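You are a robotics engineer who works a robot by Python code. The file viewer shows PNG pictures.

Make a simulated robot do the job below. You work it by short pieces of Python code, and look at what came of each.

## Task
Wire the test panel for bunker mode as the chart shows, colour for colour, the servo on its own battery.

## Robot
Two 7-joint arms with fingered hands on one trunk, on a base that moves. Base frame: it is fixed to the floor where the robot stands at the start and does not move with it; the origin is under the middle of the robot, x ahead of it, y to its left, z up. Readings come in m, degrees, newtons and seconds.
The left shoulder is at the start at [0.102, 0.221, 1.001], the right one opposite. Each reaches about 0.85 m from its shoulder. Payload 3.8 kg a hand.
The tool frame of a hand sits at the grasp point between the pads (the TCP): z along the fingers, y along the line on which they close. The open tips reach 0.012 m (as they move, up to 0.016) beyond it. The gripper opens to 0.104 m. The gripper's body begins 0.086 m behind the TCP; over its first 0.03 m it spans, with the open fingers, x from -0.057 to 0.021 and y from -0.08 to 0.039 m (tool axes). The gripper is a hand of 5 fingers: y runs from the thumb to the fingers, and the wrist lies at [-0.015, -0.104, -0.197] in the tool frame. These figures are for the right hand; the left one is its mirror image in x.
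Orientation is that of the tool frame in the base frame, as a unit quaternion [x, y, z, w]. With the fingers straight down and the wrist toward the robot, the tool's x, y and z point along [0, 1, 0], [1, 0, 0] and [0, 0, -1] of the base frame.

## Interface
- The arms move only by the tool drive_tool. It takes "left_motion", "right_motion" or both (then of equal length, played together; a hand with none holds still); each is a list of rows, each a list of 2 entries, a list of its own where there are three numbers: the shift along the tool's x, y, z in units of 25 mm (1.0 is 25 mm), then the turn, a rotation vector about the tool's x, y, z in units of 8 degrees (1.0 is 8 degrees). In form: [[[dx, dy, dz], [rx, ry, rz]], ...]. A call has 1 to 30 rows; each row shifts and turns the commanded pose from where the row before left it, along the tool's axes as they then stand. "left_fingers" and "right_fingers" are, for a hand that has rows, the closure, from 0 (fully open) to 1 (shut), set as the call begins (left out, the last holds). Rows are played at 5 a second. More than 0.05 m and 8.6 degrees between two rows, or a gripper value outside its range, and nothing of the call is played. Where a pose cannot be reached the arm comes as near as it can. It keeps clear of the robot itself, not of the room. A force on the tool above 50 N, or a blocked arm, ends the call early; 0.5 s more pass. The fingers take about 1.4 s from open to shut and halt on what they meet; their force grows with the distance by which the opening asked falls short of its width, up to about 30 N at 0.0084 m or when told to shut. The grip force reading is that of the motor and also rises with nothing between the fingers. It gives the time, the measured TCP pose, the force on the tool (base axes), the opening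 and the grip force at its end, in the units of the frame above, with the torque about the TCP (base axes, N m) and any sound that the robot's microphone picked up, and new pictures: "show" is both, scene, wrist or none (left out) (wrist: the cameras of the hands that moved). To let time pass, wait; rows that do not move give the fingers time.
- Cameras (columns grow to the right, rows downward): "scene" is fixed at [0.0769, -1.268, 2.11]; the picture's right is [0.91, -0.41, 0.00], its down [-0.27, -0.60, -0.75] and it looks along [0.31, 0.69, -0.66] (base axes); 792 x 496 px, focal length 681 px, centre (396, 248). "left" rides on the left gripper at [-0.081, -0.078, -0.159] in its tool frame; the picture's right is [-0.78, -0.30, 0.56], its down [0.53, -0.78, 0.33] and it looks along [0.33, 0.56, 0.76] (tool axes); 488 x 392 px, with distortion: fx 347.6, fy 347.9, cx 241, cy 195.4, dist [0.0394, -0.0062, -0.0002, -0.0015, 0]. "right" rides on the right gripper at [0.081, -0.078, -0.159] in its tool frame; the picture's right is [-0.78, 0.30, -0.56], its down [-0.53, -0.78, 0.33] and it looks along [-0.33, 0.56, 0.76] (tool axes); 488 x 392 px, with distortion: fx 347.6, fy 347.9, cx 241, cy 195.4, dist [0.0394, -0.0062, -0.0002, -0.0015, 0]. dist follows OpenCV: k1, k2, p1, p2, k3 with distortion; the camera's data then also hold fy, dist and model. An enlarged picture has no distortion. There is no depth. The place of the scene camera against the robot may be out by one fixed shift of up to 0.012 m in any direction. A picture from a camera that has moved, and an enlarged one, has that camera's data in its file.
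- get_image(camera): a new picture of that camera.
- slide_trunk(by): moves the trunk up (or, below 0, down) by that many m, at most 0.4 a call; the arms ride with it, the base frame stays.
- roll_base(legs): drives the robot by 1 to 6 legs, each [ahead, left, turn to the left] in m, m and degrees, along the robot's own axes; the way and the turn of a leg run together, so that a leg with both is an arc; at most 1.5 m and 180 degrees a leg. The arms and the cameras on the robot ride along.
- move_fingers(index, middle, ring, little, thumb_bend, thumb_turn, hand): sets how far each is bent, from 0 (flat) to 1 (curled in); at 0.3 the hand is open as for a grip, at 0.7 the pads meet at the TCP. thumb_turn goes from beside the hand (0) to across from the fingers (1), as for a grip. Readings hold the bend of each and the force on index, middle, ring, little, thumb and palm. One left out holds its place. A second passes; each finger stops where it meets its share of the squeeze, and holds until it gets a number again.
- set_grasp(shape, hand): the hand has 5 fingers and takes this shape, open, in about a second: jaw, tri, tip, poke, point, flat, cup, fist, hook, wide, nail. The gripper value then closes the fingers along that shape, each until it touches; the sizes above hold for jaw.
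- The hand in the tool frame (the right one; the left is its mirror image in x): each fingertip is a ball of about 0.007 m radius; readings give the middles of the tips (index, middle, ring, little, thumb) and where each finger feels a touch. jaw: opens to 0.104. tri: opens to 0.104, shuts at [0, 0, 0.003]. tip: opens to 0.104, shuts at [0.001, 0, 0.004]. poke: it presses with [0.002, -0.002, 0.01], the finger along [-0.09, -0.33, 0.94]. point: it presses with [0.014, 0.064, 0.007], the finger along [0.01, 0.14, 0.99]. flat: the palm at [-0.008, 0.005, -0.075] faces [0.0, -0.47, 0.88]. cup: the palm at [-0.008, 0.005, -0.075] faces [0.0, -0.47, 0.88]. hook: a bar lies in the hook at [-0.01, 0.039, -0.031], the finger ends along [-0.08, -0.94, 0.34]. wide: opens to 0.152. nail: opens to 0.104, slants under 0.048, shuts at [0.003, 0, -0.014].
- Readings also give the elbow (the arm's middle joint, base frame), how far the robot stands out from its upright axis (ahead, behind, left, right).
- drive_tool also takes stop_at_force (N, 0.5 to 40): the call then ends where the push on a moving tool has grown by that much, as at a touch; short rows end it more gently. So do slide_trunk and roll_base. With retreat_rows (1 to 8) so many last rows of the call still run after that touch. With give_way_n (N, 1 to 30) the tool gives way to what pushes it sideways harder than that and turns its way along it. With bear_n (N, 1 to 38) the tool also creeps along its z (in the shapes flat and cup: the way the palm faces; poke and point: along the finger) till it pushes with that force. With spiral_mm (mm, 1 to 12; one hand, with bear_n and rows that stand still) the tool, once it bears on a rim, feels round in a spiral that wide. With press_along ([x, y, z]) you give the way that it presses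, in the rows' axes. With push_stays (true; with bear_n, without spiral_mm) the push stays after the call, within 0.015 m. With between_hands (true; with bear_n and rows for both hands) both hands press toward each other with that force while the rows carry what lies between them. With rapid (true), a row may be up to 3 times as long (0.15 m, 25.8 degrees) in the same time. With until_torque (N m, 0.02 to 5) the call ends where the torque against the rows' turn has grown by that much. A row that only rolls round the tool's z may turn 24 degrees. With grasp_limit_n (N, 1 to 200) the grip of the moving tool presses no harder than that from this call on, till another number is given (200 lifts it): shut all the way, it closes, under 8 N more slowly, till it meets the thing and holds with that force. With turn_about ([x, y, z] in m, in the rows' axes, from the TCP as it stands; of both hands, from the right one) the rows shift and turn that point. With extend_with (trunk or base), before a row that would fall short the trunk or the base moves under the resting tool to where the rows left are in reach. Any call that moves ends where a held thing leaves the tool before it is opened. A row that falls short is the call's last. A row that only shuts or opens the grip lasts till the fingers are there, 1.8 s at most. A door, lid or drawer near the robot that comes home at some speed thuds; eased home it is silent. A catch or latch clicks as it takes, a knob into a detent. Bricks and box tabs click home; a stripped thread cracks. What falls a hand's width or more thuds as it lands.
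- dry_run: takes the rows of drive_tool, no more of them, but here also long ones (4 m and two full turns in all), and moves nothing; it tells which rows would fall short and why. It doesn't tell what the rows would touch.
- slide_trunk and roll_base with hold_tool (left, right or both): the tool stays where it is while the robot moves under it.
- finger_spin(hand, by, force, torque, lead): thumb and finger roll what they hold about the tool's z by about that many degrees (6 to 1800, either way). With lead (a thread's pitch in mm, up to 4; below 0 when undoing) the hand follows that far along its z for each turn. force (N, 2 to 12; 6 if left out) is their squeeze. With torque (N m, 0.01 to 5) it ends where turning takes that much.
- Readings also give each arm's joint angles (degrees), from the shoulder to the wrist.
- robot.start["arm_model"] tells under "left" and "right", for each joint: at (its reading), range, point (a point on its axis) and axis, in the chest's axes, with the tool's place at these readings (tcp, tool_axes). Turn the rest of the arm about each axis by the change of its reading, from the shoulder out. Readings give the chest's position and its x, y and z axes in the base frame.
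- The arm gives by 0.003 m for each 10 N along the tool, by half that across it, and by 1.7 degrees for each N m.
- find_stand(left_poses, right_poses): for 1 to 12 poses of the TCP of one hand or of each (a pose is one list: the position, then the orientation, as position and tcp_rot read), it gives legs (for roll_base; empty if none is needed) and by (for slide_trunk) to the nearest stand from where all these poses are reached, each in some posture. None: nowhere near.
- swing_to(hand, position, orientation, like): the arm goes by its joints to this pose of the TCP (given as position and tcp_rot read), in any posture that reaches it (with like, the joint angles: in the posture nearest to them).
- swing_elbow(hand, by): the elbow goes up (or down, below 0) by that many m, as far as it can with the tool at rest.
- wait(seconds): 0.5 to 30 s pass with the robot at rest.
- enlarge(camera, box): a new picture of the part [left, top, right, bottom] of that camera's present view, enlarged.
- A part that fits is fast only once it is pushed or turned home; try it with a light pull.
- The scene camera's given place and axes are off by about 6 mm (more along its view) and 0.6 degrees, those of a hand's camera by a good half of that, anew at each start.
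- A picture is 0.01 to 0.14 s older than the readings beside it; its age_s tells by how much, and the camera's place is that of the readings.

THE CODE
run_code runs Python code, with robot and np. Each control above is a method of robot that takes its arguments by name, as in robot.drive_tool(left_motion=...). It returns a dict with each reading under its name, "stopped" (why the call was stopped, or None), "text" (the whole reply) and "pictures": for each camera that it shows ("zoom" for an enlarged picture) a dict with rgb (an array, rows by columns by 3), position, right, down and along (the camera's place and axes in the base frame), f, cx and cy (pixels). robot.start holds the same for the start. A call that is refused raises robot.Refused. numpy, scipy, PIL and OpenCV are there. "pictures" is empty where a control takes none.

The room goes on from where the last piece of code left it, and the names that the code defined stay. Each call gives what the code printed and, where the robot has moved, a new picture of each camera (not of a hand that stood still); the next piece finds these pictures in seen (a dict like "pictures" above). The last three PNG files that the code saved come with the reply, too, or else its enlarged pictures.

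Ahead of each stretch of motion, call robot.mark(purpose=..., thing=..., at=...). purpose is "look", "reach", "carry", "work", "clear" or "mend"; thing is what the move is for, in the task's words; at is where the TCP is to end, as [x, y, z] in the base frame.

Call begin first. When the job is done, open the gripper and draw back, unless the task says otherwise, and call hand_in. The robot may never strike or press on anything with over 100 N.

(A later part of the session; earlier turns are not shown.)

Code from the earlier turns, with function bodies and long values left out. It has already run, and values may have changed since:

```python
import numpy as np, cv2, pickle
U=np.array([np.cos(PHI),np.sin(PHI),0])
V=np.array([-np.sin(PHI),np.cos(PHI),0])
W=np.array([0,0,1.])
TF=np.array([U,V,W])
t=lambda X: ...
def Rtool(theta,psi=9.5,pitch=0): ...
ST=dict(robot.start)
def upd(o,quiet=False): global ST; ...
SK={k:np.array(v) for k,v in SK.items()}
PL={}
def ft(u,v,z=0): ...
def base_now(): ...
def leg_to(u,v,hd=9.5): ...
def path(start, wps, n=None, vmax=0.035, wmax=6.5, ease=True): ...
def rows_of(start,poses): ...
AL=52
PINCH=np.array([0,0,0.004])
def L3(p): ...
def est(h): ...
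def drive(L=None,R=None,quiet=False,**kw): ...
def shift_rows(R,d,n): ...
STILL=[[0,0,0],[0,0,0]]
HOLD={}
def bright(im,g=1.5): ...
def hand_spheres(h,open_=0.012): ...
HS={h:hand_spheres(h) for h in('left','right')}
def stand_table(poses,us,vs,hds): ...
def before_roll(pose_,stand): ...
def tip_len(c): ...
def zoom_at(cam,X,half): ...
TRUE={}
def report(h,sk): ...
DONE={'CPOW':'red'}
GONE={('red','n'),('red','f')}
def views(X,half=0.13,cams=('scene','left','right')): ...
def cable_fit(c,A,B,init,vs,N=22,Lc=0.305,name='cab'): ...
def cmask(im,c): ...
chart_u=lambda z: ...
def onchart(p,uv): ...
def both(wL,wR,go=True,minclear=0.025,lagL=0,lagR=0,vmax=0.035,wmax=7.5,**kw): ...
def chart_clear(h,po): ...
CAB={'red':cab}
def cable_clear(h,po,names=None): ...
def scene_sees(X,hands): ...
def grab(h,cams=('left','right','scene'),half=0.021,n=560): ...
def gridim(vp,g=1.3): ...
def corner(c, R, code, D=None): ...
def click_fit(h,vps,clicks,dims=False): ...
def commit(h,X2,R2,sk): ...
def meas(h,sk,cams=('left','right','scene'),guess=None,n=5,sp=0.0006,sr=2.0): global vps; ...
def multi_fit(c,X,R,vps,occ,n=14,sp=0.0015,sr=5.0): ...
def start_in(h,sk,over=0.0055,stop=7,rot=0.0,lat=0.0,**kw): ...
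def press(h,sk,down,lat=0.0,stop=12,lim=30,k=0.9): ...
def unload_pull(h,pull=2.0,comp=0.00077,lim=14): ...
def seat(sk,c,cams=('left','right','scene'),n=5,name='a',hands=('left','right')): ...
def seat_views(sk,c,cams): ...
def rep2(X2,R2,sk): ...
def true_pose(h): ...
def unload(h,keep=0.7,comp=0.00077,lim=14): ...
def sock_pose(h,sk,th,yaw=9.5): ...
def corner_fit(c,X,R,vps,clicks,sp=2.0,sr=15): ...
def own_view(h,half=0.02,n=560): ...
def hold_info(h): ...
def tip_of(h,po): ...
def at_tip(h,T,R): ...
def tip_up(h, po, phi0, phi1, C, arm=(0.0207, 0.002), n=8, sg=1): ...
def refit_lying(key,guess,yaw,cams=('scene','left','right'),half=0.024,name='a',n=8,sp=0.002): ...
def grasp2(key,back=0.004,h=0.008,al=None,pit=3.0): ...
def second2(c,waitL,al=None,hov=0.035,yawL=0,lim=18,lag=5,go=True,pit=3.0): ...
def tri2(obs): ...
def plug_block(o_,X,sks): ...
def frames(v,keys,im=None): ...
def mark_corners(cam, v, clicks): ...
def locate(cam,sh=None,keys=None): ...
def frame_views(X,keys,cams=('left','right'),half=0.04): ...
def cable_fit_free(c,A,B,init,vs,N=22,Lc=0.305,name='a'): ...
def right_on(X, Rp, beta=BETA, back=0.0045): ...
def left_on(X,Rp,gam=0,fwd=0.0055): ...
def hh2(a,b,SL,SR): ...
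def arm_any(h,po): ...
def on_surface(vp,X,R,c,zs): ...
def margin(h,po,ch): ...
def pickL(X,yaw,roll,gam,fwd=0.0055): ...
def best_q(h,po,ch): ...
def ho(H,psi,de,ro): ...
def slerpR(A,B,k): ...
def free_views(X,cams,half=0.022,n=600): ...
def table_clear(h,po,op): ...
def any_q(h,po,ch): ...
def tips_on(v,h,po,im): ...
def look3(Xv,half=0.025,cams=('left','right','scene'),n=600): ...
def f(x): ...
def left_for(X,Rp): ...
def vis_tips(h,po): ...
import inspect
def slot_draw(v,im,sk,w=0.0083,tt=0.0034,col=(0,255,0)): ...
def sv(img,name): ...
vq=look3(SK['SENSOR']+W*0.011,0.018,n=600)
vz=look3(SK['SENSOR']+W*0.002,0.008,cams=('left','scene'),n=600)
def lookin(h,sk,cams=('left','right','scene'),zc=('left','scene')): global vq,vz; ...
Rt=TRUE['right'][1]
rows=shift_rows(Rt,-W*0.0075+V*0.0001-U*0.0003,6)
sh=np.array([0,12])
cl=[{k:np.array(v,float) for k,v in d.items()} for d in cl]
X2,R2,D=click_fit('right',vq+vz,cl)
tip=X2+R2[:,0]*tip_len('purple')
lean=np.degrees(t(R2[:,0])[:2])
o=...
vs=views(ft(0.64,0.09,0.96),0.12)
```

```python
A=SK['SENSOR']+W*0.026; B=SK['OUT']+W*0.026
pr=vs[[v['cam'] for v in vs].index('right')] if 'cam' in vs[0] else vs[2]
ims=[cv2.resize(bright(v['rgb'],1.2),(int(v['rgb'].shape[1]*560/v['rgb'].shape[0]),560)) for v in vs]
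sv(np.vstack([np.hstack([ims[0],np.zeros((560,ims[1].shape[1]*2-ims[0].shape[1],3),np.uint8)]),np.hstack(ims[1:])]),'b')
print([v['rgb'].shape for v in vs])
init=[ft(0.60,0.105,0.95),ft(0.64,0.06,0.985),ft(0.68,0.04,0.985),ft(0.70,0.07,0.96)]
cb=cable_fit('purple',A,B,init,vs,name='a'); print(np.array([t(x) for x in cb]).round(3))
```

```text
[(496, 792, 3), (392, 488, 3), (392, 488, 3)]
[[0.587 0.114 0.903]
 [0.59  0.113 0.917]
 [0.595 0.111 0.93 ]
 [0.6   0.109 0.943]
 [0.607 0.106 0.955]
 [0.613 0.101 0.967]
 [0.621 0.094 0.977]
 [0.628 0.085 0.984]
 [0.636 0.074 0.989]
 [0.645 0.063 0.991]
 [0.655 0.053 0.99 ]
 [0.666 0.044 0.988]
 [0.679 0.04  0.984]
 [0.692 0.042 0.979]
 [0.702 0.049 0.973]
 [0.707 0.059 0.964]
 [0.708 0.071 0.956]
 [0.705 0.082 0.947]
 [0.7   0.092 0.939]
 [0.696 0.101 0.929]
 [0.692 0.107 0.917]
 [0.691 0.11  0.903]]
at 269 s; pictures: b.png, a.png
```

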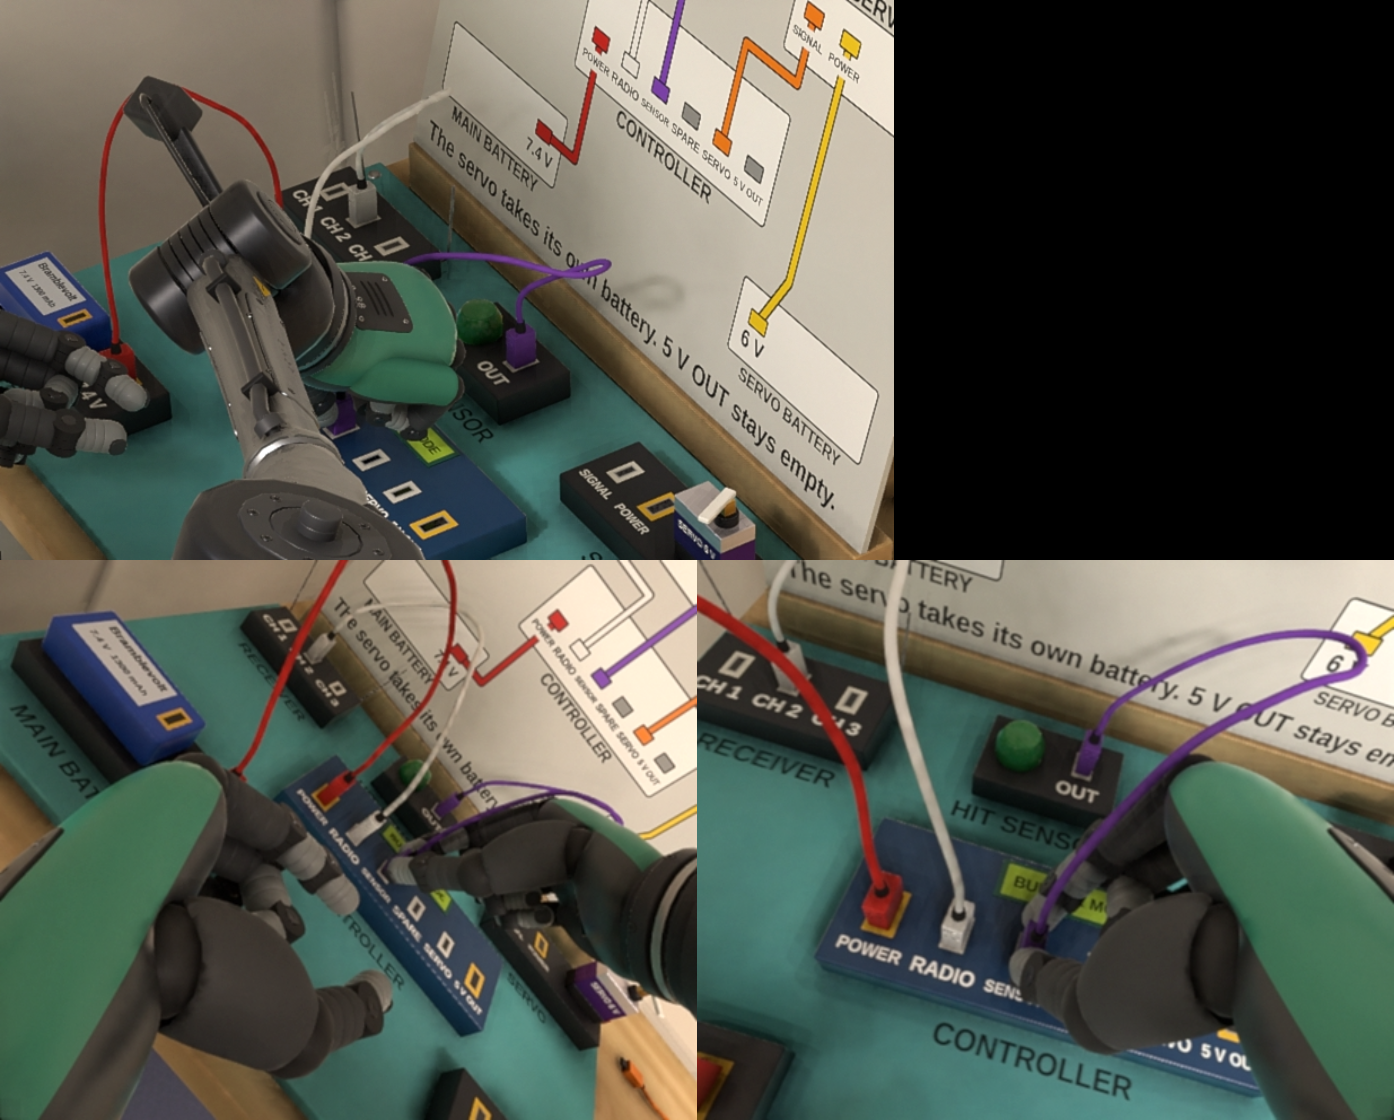

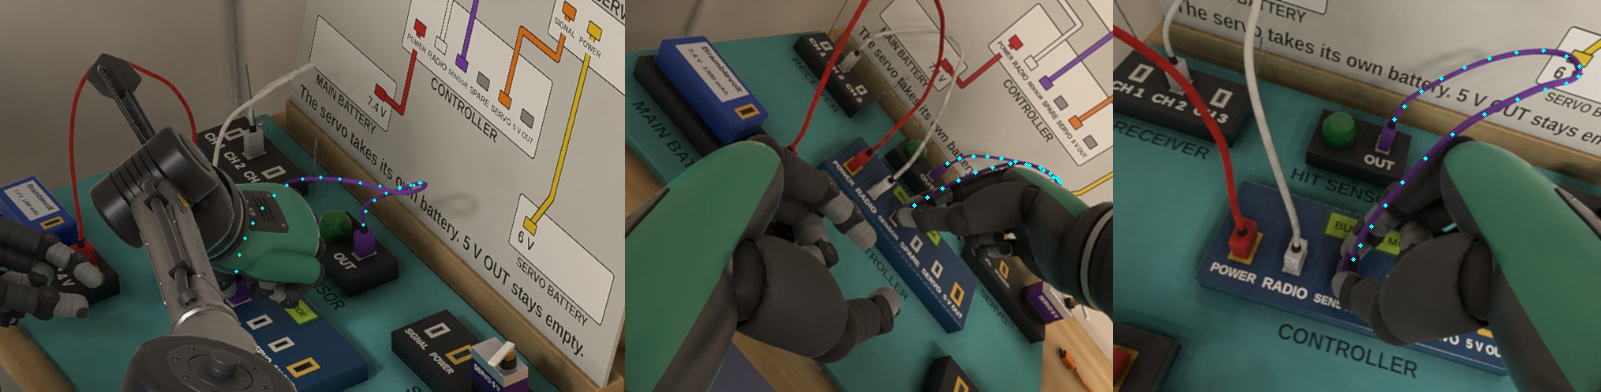

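```python
CAB['purple']=cb; print(CAB.keys(), PL.keys(), GONE, AL, PINCH)
for k in PL: print(k,t(PL[k][0]).round(4),PL[k][1])
print('base',base_now(), t(np.r_[base_now()[:2],0]))
print(HS['right'][0].shape)
p0,R0=est('right')
for name,wp in {'a':[(-0.0,-0.024,0.004),(-0.05,-0.06,0.03),(-0.06,-0.12,0.10)],'b':[(0,-0.022,0.003),(-0.04,-0.04,0.02),(-0.07,-0.10,0.09)]}.items():
    ps=path((p0,R0),[(p0+ft(*w),R0) for w in wp],vmax=0.01)
    print(name,[round(cable_clear('right',q),3) for q in ps])
poses=[]
for al in (50,55,60):
    gL=grasp2(('yellow','n'),al=al,pit=1); gR=grasp2(('yellow','f'),al=55,pit=1)
    print(al,t(gL[0]).round(3))
gL=grasp2(('yellow','n'),al=55,pit=1)
res=stand_table([('left',*gL),('right',*gR)],[0.03,0.06,0.09],[-0.27,-0.30,-0.33,-0.36],[0,5])
for r in sorted(res,key=lambda r:-r[0])[:10]: print(r)
```

```text
dict_keys(['red', 'white', 'purple']) dict_keys([('white', 'n'), ('white', 'f'), ('orange', 'n'), ('orange', 'f'), ('yellow', 'n'), ('yellow', 'f'), ('purple', 'n'), ('purple', 'f'), ('red', 'n'), ('red', 'f')]) {('purple', 'f'), ('white', 'f'), ('purple', 'n'), ('white', 'n'), ('red', 'f'), ('red', 'n')} 52 [0.    0.    0.004]
('white', 'n') [ 0.7979 -0.2123  0.854 ] 2.547678903968883
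('white', 'f') [ 0.7566 -0.5442  0.854 ] 4.8
('orange', 'n') [ 0.7121 -0.1881  0.854 ] 9.67363009340935
('orange', 'f') [ 0.7114 -0.5184  0.854 ] 9.423244877585397
('yellow', 'n') [ 0.617  -0.1893  0.8545] 14.12891441392998
('yellow', 'f') [ 0.6415 -0.519   0.8545] 13.831602673735134
('purple', 'n') [ 0.5633 -0.1476  0.854 ] 14.0
('purple', 'f') [ 0.563  -0.4842  0.854 ] 14.5
('red', 'n') [ 0.4857 -0.1713  0.8545] 9.130426947796071
('red', 'f') [ 0.4841 -0.5019  0.8545] 9.60337876537011
base [ 0.0644 -0.0193  9.5   ] [ 0.0603 -0.0297  0.    ]
(65, 3)
a [np.float64(-0.0), np.float64(0.002), np.float64(0.005), np.float64(0.009), np.float64(0.015), np.float64(0.021), np.float64(0.026), np.float64(0.032), np.float64(0.039), np.float64(0.047), np.float64(0.055), np.float64(0.063), np.float64(0.069), np.float64(0.073), np.float64(0.077), np.float64(0.08), np.float64(0.085), np.float64(0.089), np.float64(0.095), np.float64(0.1), np.float64(0.104), np.float64(0.108), np.float64(0.11), np.float64(0.111)]
b [np.float64(-0.0), np.float64(0.002), np.float64(0.005), np.float64(0.01), np.float64(0.016), np.float64(0.019), np.float64(0.023), np.float64(0.029), np.float64(0.036), np.float64(0.043), np.float64(0.05), np.float64(0.057), np.float64(0.063), np.float64(0.068), np.float64(0.074), np.float64(0.079), np.float64(0.085), np.float64(0.091), np.float64(0.096), np.float64(0.1), np.float64(0.103), np.float64(0.103)]
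50 [ 0.619 -0.196  0.861]
55 [ 0.619 -0.196  0.86 ]
60 [ 0.619 -0.197  0.86 ]
(np.float64(26.260078507221593), 0.03, -0.36, 0, np.float64(-0.14326674855632207), np.float64(50.70737114597739), array([26., 29.]))
(np.float64(24.476101353039837), 0.06, -0.36, 0, np.float64(-0.1171172927899732), np.float64(62.10149933649856), array([24., 29.]))
(np.float64(23.867619738036964), 0.06, -0.36, 5, np.float64(-0.13304462061318514), np.float64(54.87418992749383), array([24., 30.]))
(np.float64(23.070338381261635), 0.09, -0.36, 0, np.float64(-0.09745041491262305), np.float64(71.27646536829482), array([23., 28.]))
(np.float64(22.595237194840934), 0.06, -0.33, 0, np.float64(-0.11643971482560297), np.float64(56.54510375133225), array([23., 31.]))
(np.float64(22.50588853040955), 0.09, -0.36, 5, np.float64(-0.10944466531991964), np.float64(65.3545139949286), array([23., 28.]))
(np.float64(21.53922610404726), 0.03, -0.33, 0, np.float64(-0.14600853893098062), np.float64(43.68227669390927), array([22., 33.]))
(np.float64(20.365458865598868), 0.09, -0.33, 5, np.float64(-0.10825693581516953), np.float64(60.03765312562774), array([20., 31.]))
(np.float64(20.246826494275794), 0.09, -0.33, 0, np.float64(-0.09542563430451113), np.float64(66.37211624510053), array([20., 30.]))
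(np.float64(19.83369912127), 0.06, -0.3, 0, np.float64(-0.1189248981651316), np.float64(49.55332451965373), array([20., 34.]))
at 269 s; pictures: none, as the robot has not moved
```

```python
for al in (52,55,58):
    g=grasp2(('yellow','n'),al=al,pit=1); C=g[0]+HS['left'][0]@g[1].T; zz=C[:,2]-HS['left'][1]-0.85; print(al,'lowest',np.sort(zz)[:6].round(4),'cam',zz[-1].round(4))
stand=(0.06,-0.33,0)
sL=est('left'); sR=est('right')
tL=before_roll((ft(0.585,-0.19,1.07),Rtool(-10)),stand); tR=before_roll((ft(0.62,-0.50,1.03),Rtool(12)),stand)
print(t(tL[0]),t(tR[0]))
wL=[(ft(0.485,0.10,0.955),slerpR(sL[1],tL[1],0.08)),(ft(0.51,0.07,1.00),slerpR(sL[1],tL[1],0.4)),(ft(0.555,0.08,1.05),slerpR(sL[1],tL[1],0.75)),tL]
wR=[(sR[0]+ft(0,-0.024,0.004),sR[1]),(sR[0]+ft(-0.035,-0.07,0.035),sR[1]),(sR[0]+ft(-0.02,-0.18,0.10),slerpR(sR[1],tR[1],0.4)),tR]
pl=path(sL,wL,wmax=7.5); pr=path(sR,wR,wmax=7.5); print(len(pl),len(pr))
print('L cable',[round(float(cable_clear('left',q)),3) for q in pl]); print('R cable',[round(float(cable_clear('right',q)),3) for q in pr])
both(wL,wR,go=False,lagL=6,lagR=3)
```

```text
52 lowest [-0.0006  0.0003  0.0064  0.0098  0.0126  0.0177] cam 0.0223
55 lowest [-0.0006  0.0003  0.0059  0.009   0.0116  0.0125] cam 0.0125
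58 lowest [-0.0007  0.0003  0.0026  0.0055  0.0083  0.0107] cam 0.0026
[0.5853 0.1103 1.07  ] [ 0.6203 -0.1997  1.03  ]
18 15
L cable [0.05, 0.058, 0.067, 0.071, 0.072, 0.072, 0.075, 0.078, 0.078, 0.08, 0.078, 0.079, 0.078, 0.078, 0.079, 0.081, 0.082, 0.083]
R cable [0.002, 0.012, 0.029, 0.051, 0.066, 0.076, 0.092, 0.112, 0.133, 0.154, 0.176, 0.199, 0.219, 0.231, 0.234]
24 rows; hands clear 0.034; apart 0.093..0.315; chart 0.170 0.122; every row is in reach
NOT MOVED
at 269 s; pictures: scene
```

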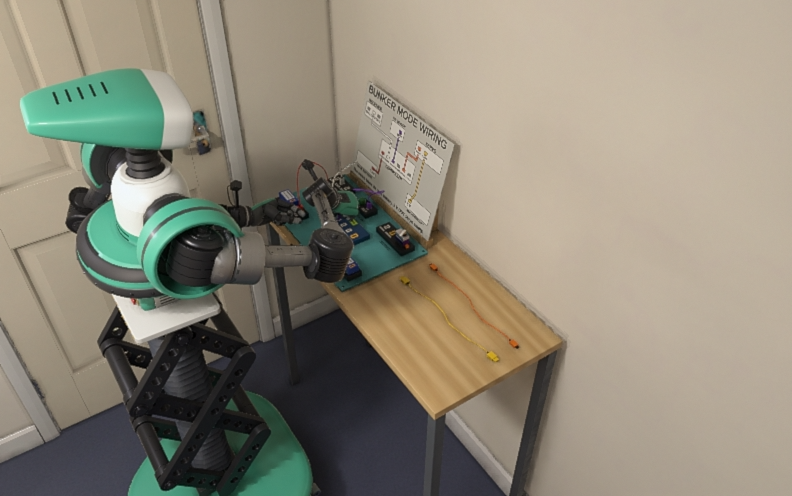

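```python
sR=est('right')
ps=path(sR,wR[:2],vmax=0.016)
robot.mark(purpose='clear',thing='purple lead',at=L3(wR[1][0]))
o=drive(R=[STILL]*3+rows_of(sR,ps),right_fingers=0.73,quiet=True)
print(o['stopped'],o['right_ft_force'],o['right_gripper_width'],o.get('heard'))
HOLD.pop('right',None); DONE['SENSOR']='purple'; SKIP=set()
seat('SENSOR','purple')
```

```text
None [-1.0, 0.6, -0.1] 0.0275 None
left located on ['SIG', 'SERVO', 'CH1', 'CH3', 'SPARE', '5V'] shift [-1.8  1.1 -1.1] turn [-0.01  0.01  0.03] res [0.4 0.4 0.7 1.  0.5 0.5]
right located on ['SIG', 'SERVO', 'SPARE', '5V'] shift [ 1.9 -0.3 -0.9] turn [ 0.06 -0.08 -0.13] res [1.8 0.2 0.9 2.9]
scores [382, 381, 380, 380, 315]
SENSOR purple body bottom over socket (u,v,z) mm [-0.12 -0.18  0.21] lean [-0.7  0.7] yaw 2.7
at 272 s; pictures: scene, right, a.png
```

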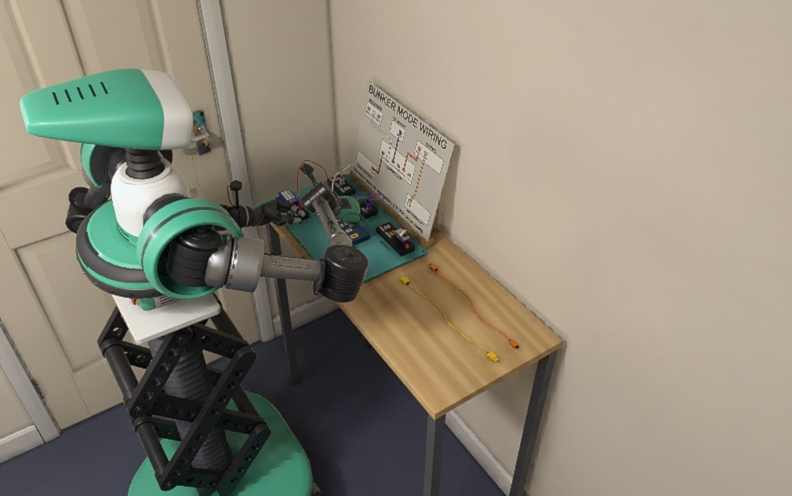

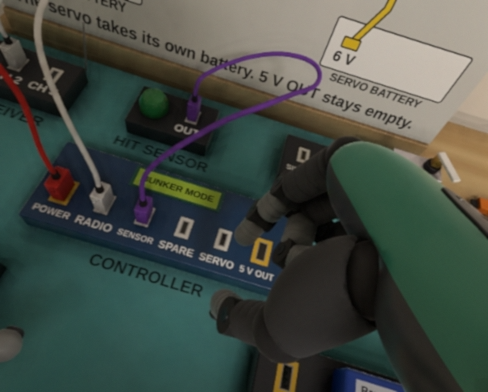

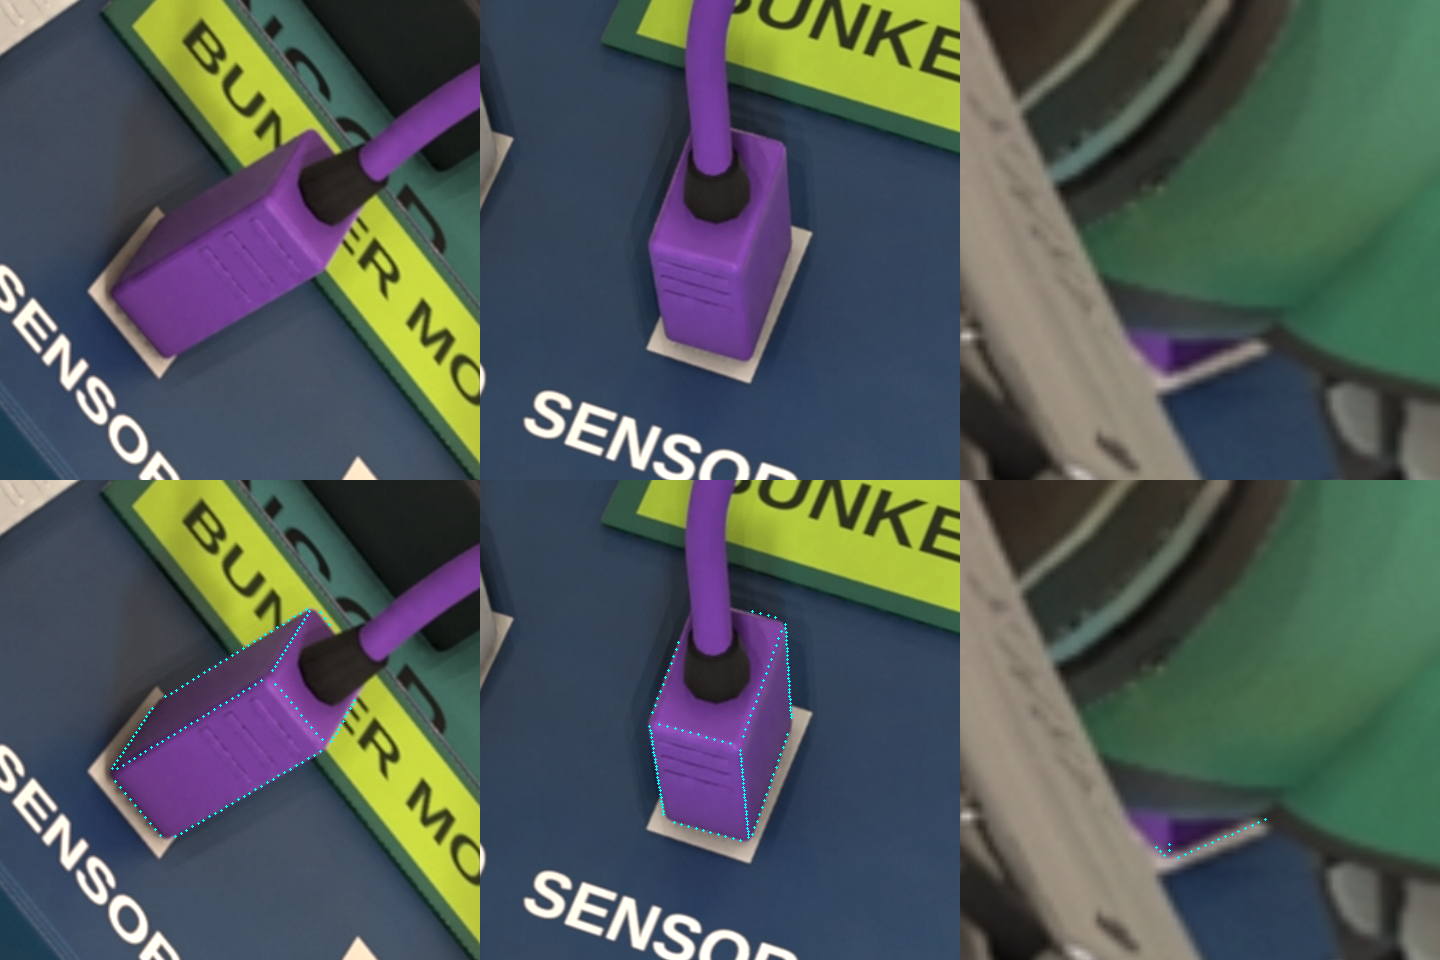

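```python
vs=views(ft(0.64,0.09,0.96),0.12)
CAB['purple']=cable_fit('purple',SK['SENSOR']+W*0.026,SK['OUT']+W*0.026,list(CAB['purple'][3:-3:3]),vs,name='a'); print(np.array([t(x) for x in CAB['purple'][::2]]).round(3))
def plan_poses(c,skL,skR,alL,alR):
    gL=grasp2((c,'n'),al=alL,pit=1); gR=grasp2((c,'f'),al=alR,pit=1)
    RL=Rtool(90-alL); RR_=Rtool(-(90-alR))
    return [('left',*gL),('right',*gR),('left',SK[skL]+W*0.016,RL),('right',SK[skR]+W*0.016,RR_)]
for c,a,b in (('yellow','SPOW','6V'),('orange','SIG','SERVO')):
    poses=plan_poses(c,a,b,55,55)
    res=stand_table(poses,[0.03,0.06,0.09,0.12],[-0.18,-0.21,-0.24,-0.27,-0.30],[-8,0,8])
    print(c)
    for r in sorted(res,key=lambda r:-r[0])[:6]: print(np.round(r[:6],2),r[6])
```

```text
[[0.587 0.114 0.903]
 [0.599 0.109 0.926]
 [0.617 0.1   0.942]
 [0.639 0.098 0.956]
 [0.659 0.084 0.963]
 [0.671 0.061 0.968]
 [0.687 0.042 0.968]
 [0.706 0.049 0.955]
 [0.707 0.072 0.945]
 [0.697 0.094 0.936]
 [0.691 0.109 0.916]]
yellow
[17.84  0.06 -0.24 -8.    0.19 45.91] [18. 38. 69. 18.]
[17.23  0.09 -0.24 -8.    0.21 56.78] [17. 37. 60. 20.]
[16.81  0.12 -0.3   0.    0.17 69.19] [18. 32. 65. 17.]
[16.31  0.09 -0.27  0.    0.17 53.19] [16. 35. 71. 22.]
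[15.86  0.12 -0.27  0.    0.19 62.82] [16. 35. 62. 23.]
[15.85  0.09 -0.3   0.    0.15 60.46] [19. 32. 68. 16.]
orange
[ 5.45  0.12 -0.27  0.    0.2  29.38] [ 9. 34. 66.  5.]
[ 4.84  0.12 -0.21 -8.    0.26 18.37] [ 5. 39. 52. 10.]
[ 2.87  0.12 -0.24 -8.    0.23 38.52] [18. 36. 55.  3.]
[-1.    0.03 -0.18 -8.    0.22 39.55] [-1. -1. 66.  4.]
[-1.    0.03 -0.18  0.    0.2  27.  ] [-1. 25. 54. 17.]
[-1.    0.03 -0.18  8.    0.16 39.24] [-1. 47. 37. 29.]
at 272 s; pictures: a.png
```

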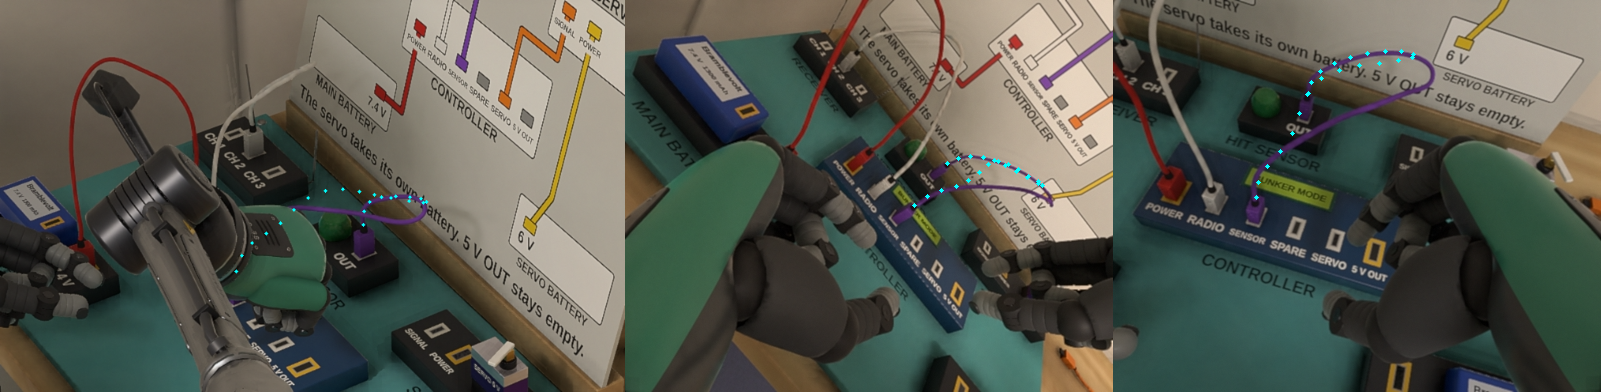

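```python
ap=tri2([(vs[0],np.array([425,212])*1.265),(vs[1],np.array([428,203])),(vs[2],np.array([320,75]))]); print(t(ap).round(3))
a_=t(ap)
init=[ft(0.598,0.105,0.935),ft(0.625,0.07,0.958),ft(0.66,0.035,0.96),ap,ft(0.715,0.05,0.95),ft(0.70,0.095,0.94)]
CAB['purple']=cable_fit('purple',SK['SENSOR']+W*0.026,SK['OUT']+W*0.026,init,vs,name='a'); print(np.array([t(x) for x in CAB['purple']]).round(3))
import matplotlib
```

```text
[0.685 0.024 0.966]
[[0.587 0.114 0.903]
 [0.591 0.113 0.917]
 [0.596 0.109 0.929]
 [0.602 0.103 0.94 ]
 [0.607 0.095 0.95 ]
 [0.613 0.085 0.96 ]
 [0.619 0.075 0.967]
 [0.625 0.064 0.972]
 [0.634 0.053 0.975]
 [0.643 0.043 0.975]
 [0.654 0.034 0.973]
 [0.666 0.028 0.97 ]
 [0.68  0.026 0.967]
 [0.692 0.031 0.965]
 [0.701 0.041 0.961]
 [0.705 0.054 0.955]
 [0.705 0.067 0.95 ]
 [0.702 0.079 0.944]
 [0.699 0.091 0.937]
 [0.695 0.101 0.929]
 [0.692 0.108 0.917]
 [0.691 0.11  0.903]]
Traceback (most recent call last):
  File "code214", line 6, in <module>
    import matplotlib
ModuleNotFoundError: No module named 'matplotlib'
at 272 s; pictures: a.png
```

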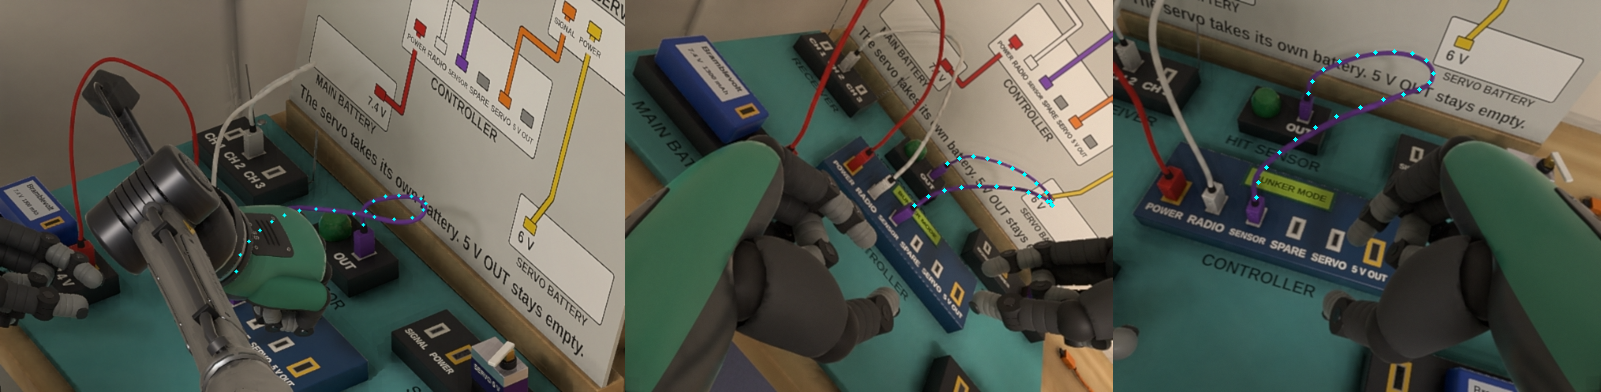

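```python
BOX={'servo':((0.6735,0.693),(-0.096,-0.057),(0.877,0.912)),'servobase':((0.655,0.71),(-0.105,0.025),(0.858,0.877)),'ctrl':((0.562,0.618),(0.0,0.195),(0.858,0.877)),'batt':((0.48,0.53),(-0.099,-0.034),(0.877,0.896))}
COLS={'red':(220,0,0),'white':(150,150,150),'purple':(150,0,200),'yellow':(200,170,0),'orange':(255,110,0)}
def sketch(hands,name='a',c0=(0.62,0.03,0.96),sc=1900,extra={}):
    ims=[]
    for (i,si),(j,sj) in [((1,-1),(2,-1)),((1,-1),(0,-1)),((0,1),(2,-1))]:
        im=np.full((620,620,3),255,np.uint8); f=lambda x:(int(310+si*(x[i]-c0[i])*sc),int(310+sj*(x[j]-c0[j])*sc))
        for k,b in BOX.items():
            cv2.rectangle(im,f([a[0] for a in b]),f([a[1] for a in b]),(0,0,0),1)
        for k,X in SK.items(): cv2.circle(im,f(t(X)),4,(0,120,0),-1)
        for h,po in hands:
            C=(po[0]+HS[h][0]@po[1].T)@TF.T
            for x,r in zip(C,HS[h][1]): cv2.circle(im,f(x),int(r*sc),(0,150,150) if h=='left' else (0,0,200),1,cv2.LINE_AA)
        for k,cb in {**CAB,**extra}.items():
            q=[f(t(x)) for x in cb]
            for a,b in zip(q,q[1:]): cv2.line(im,a,b,COLS[k],3,cv2.LINE_AA)
        ims.append(im)
    return np.hstack(ims)
pA=(SK['SPOW']+W*0.014+V*0.002,Rtool(35)); pB=(SK['SIG']+W*0.014+V*0.002,Rtool(35)); pC=(SK['6V']+W*0.014-V*0.002,Rtool(-35)); pD=(SK['SERVO']+W*0.014-V*0.002,Rtool(-35))
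sv(np.vstack([sketch([('left',pA),('right',pC)]),sketch([('left',pB),('right',pD)])]),'a')
print(cable_clear('left',pA),cable_clear('left',pB),cable_clear('right',pD),chart_clear('left',pA),chart_clear('left',pB))
```

```text
-0.019619063575028597 -0.010122203209378252 0.03145309821497372 0.023369760242470512 0.02318332804963142
at 272 s; pictures: a.png
```

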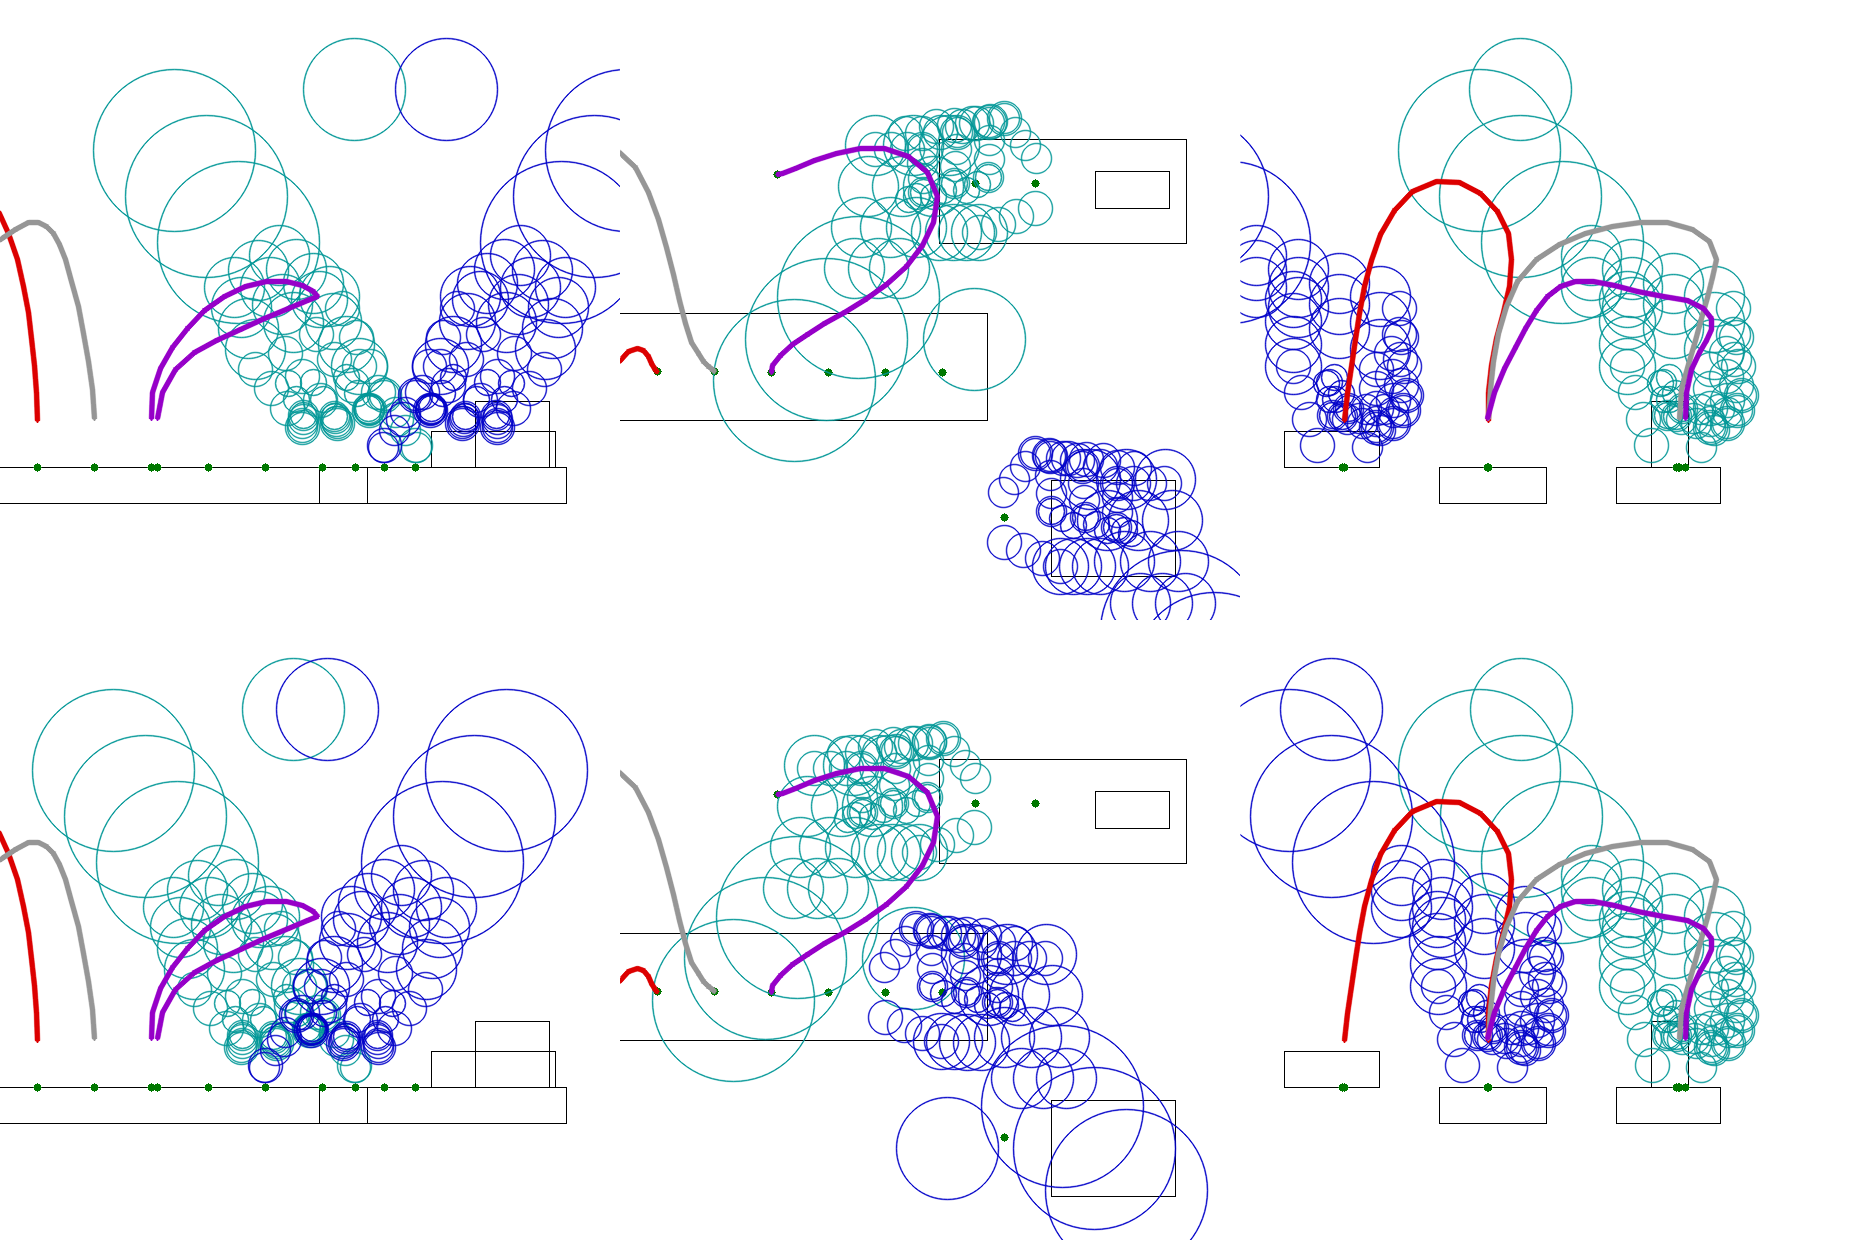

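```python
print({k:v for k,v in ST.items() if k.startswith('right') and ('finger' in k or 'bend' in k)})
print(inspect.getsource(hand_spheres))
zs=zoom_at('scene',SK['6V']-V*0.04,0.07)
zr=robot.enlarge(camera='right',box=[200,270,440,392])['pictures']['zoom']
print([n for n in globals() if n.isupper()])
sv(np.hstack([cv2.resize(zs['rgb'],(792,496)),cv2.resize(zr['rgb'],(int(zr['rgb'].shape[1]*496/zr['rgb'].shape[0]),496))]),'a')
```

```text
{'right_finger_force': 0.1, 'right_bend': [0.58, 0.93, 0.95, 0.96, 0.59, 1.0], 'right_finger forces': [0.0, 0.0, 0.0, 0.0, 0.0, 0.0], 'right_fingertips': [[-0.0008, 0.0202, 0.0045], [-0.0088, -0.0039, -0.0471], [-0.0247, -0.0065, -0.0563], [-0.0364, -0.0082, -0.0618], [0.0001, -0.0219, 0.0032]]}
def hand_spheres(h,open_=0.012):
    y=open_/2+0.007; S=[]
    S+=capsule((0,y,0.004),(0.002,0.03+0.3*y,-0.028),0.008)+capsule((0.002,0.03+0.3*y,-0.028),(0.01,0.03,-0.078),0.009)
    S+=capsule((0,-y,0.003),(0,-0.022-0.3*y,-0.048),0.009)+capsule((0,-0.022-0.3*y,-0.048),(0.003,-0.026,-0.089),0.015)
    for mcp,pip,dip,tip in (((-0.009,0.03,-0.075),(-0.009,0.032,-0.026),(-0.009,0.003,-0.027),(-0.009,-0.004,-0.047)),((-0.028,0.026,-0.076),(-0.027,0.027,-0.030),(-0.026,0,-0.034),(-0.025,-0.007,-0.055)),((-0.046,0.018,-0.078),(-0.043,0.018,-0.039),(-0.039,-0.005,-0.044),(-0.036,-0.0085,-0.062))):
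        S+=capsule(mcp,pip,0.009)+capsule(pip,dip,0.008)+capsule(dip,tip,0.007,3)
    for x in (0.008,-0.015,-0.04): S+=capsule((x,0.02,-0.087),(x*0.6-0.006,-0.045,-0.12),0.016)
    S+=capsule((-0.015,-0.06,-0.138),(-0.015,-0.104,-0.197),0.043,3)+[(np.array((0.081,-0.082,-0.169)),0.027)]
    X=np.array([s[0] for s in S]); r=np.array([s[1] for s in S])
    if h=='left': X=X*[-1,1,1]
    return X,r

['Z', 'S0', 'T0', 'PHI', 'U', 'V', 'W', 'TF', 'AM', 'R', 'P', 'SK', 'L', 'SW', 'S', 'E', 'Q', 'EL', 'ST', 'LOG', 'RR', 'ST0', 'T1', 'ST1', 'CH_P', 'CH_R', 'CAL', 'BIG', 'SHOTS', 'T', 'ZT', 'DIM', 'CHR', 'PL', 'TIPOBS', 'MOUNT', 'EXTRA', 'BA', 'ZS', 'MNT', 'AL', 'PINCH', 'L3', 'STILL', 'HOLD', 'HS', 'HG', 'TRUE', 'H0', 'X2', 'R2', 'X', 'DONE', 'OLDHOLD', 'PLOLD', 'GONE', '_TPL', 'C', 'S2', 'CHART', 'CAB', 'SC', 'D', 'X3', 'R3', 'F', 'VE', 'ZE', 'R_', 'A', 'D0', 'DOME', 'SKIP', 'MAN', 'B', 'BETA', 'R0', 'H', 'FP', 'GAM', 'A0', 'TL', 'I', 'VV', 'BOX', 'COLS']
at 272 s; pictures: a.png
```

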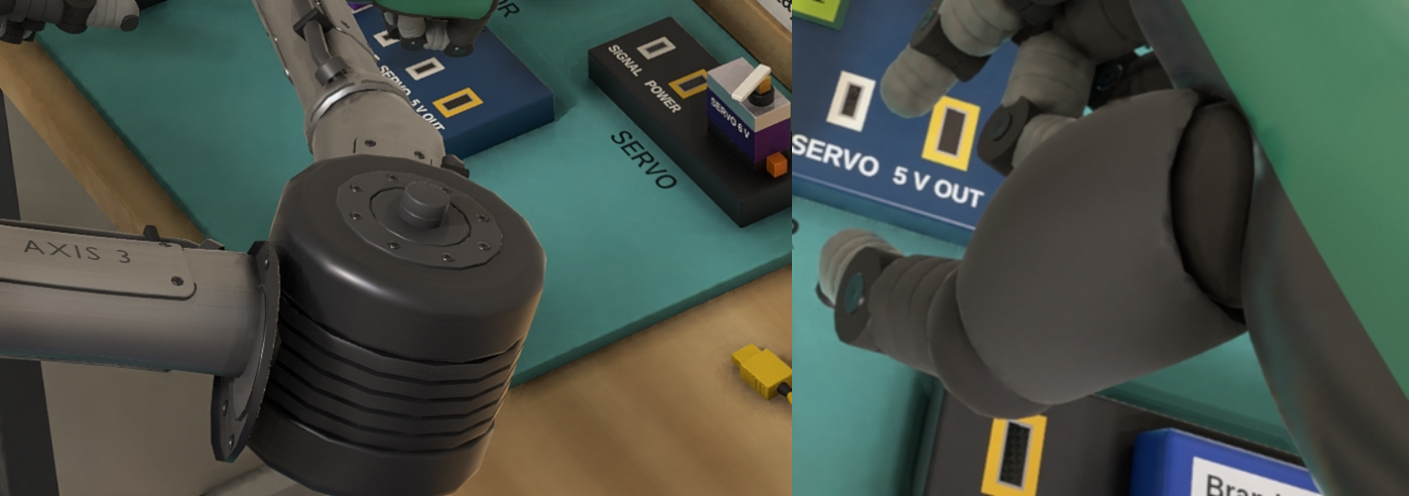

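```python
print({k:v for k,v in ST.items() if 'stand' in k or 'ahead' in k})
stand=(0.09,-0.28,0)
sL=est('left'); sR=est('right')
tL=before_roll((ft(0.60,-0.165,1.07),Rtool(-12)),stand); tR=before_roll((ft(0.62,-0.48,1.03),Rtool(12)),stand)
wL=[(ft(0.485,0.10,0.955),slerpR(sL[1],tL[1],0.08)),(ft(0.51,0.07,1.00),slerpR(sL[1],tL[1],0.4)),(ft(0.55,0.075,1.05),slerpR(sL[1],tL[1],0.75)),tL]
wR=[(sR[0]+ft(0.01,-0.11,0.065),slerpR(sR[1],tR[1],0.4)),tR]
pl=path(sL,wL,wmax=7.5); pr=path(sR,wR,wmax=7.5)
cl=min(cable_clear('left',q) for q in pl),min(cable_clear('right',q) for q in pr); print(cl)
if min(cl)>0.02:
    robot.mark(purpose='reach',thing='yellow lead',at=L3(tL[0]))
    o=both(wL,wR,lagL=3,left_fingers=0.70,right_fingers=0.70)
```

```text
{'stands out': [0.54, 0.384, 0.438, 0.38]}
(np.float64(0.05044420886773563), np.float64(0.04521399193953708))
21 rows; hands clear 0.043; apart 0.115..0.318; chart 0.185 0.168; every row is in reach
t 277.1 stopped None
  left p [0.5475, 0.1781, 1.0693] F [0.4, -1.5, -0.3] T [0.03, 0.0, -0.01] w 0.0317 gf 0.0 ff [0.0, 0.0, 0.0, 0.0, 0.0, 0.0]
     q [60.3, 30.7, -51.9, 110.8, 29.0, -105.2, 46.7] elbow(t) [0.32 0.32 1.13] tips [-0.0001, 0.0232, 0.0035] [0.0004, -0.0234, 0.0029]
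  right p [0.6213, -0.13, 1.0271] F [0.5, -0.1, -0.8] T [0.0, 0.02, -0.05] w 0.0292 gf 0.1 ff [0.0, 0.0, 0.0, 0.0, 0.0, 0.0]
     q [89.8, 52.5, -91.3, 109.7, 49.8, -76.9, 58.9] elbow(t) [ 0.28 -0.47  1.24] tips [-0.0004, 0.0222, 0.0035] [-0.0002, -0.0237, 0.0024]
  extra {"left joints allow a turn about the tool's z of": [170.0, -130.0], "right joints allow a turn about the tool's z of": [140.0, -190.0]}
at 277 s; pictures: scene, right, left
```

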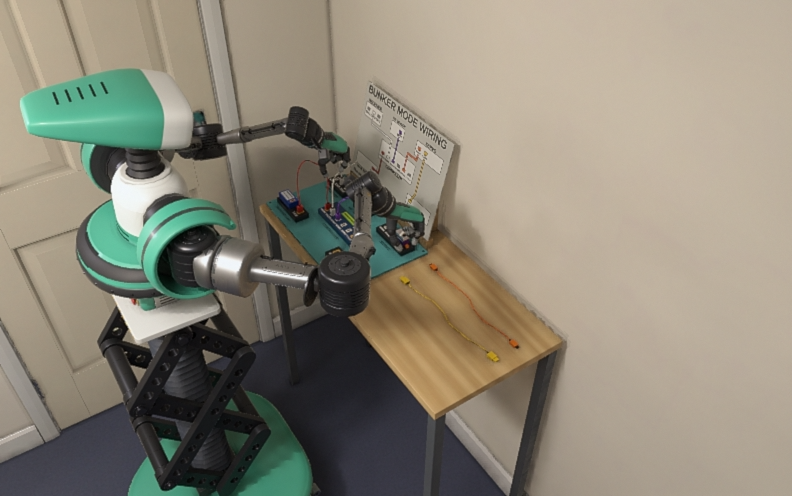

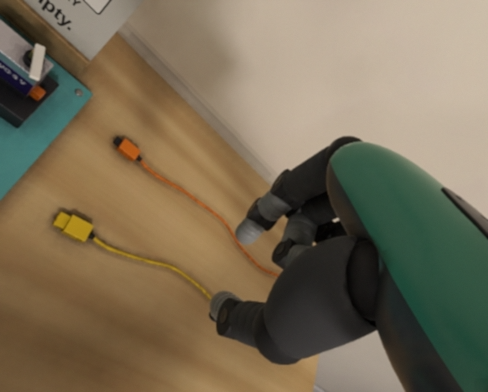

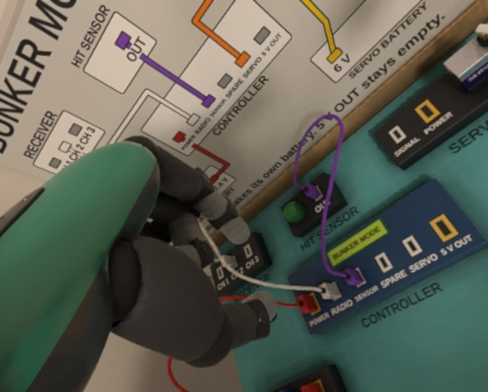

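```python
robot.mark(purpose='reach',thing='yellow lead',at=L3(ft(0.60,-0.165,1.07)))
o=upd(robot.roll_base(legs=[leg_to(stand[0],stand[1],9.5)]),True)
print(o['stopped'], t(np.r_[base_now()[:2],0]), base_now()[2], t(est('left')[0]), t(est('right')[0]))
zs=zoom_at('scene',SK['6V']-V*0.04,0.07)
sv(zs['rgb'],'a')
```

```text
None [ 0.0943 -0.2804  0.    ] 9.7 [ 0.5995 -0.1595  1.0682] [ 0.6224 -0.4762  1.0283]
at 280 s; pictures: scene, right, left, a.png
```

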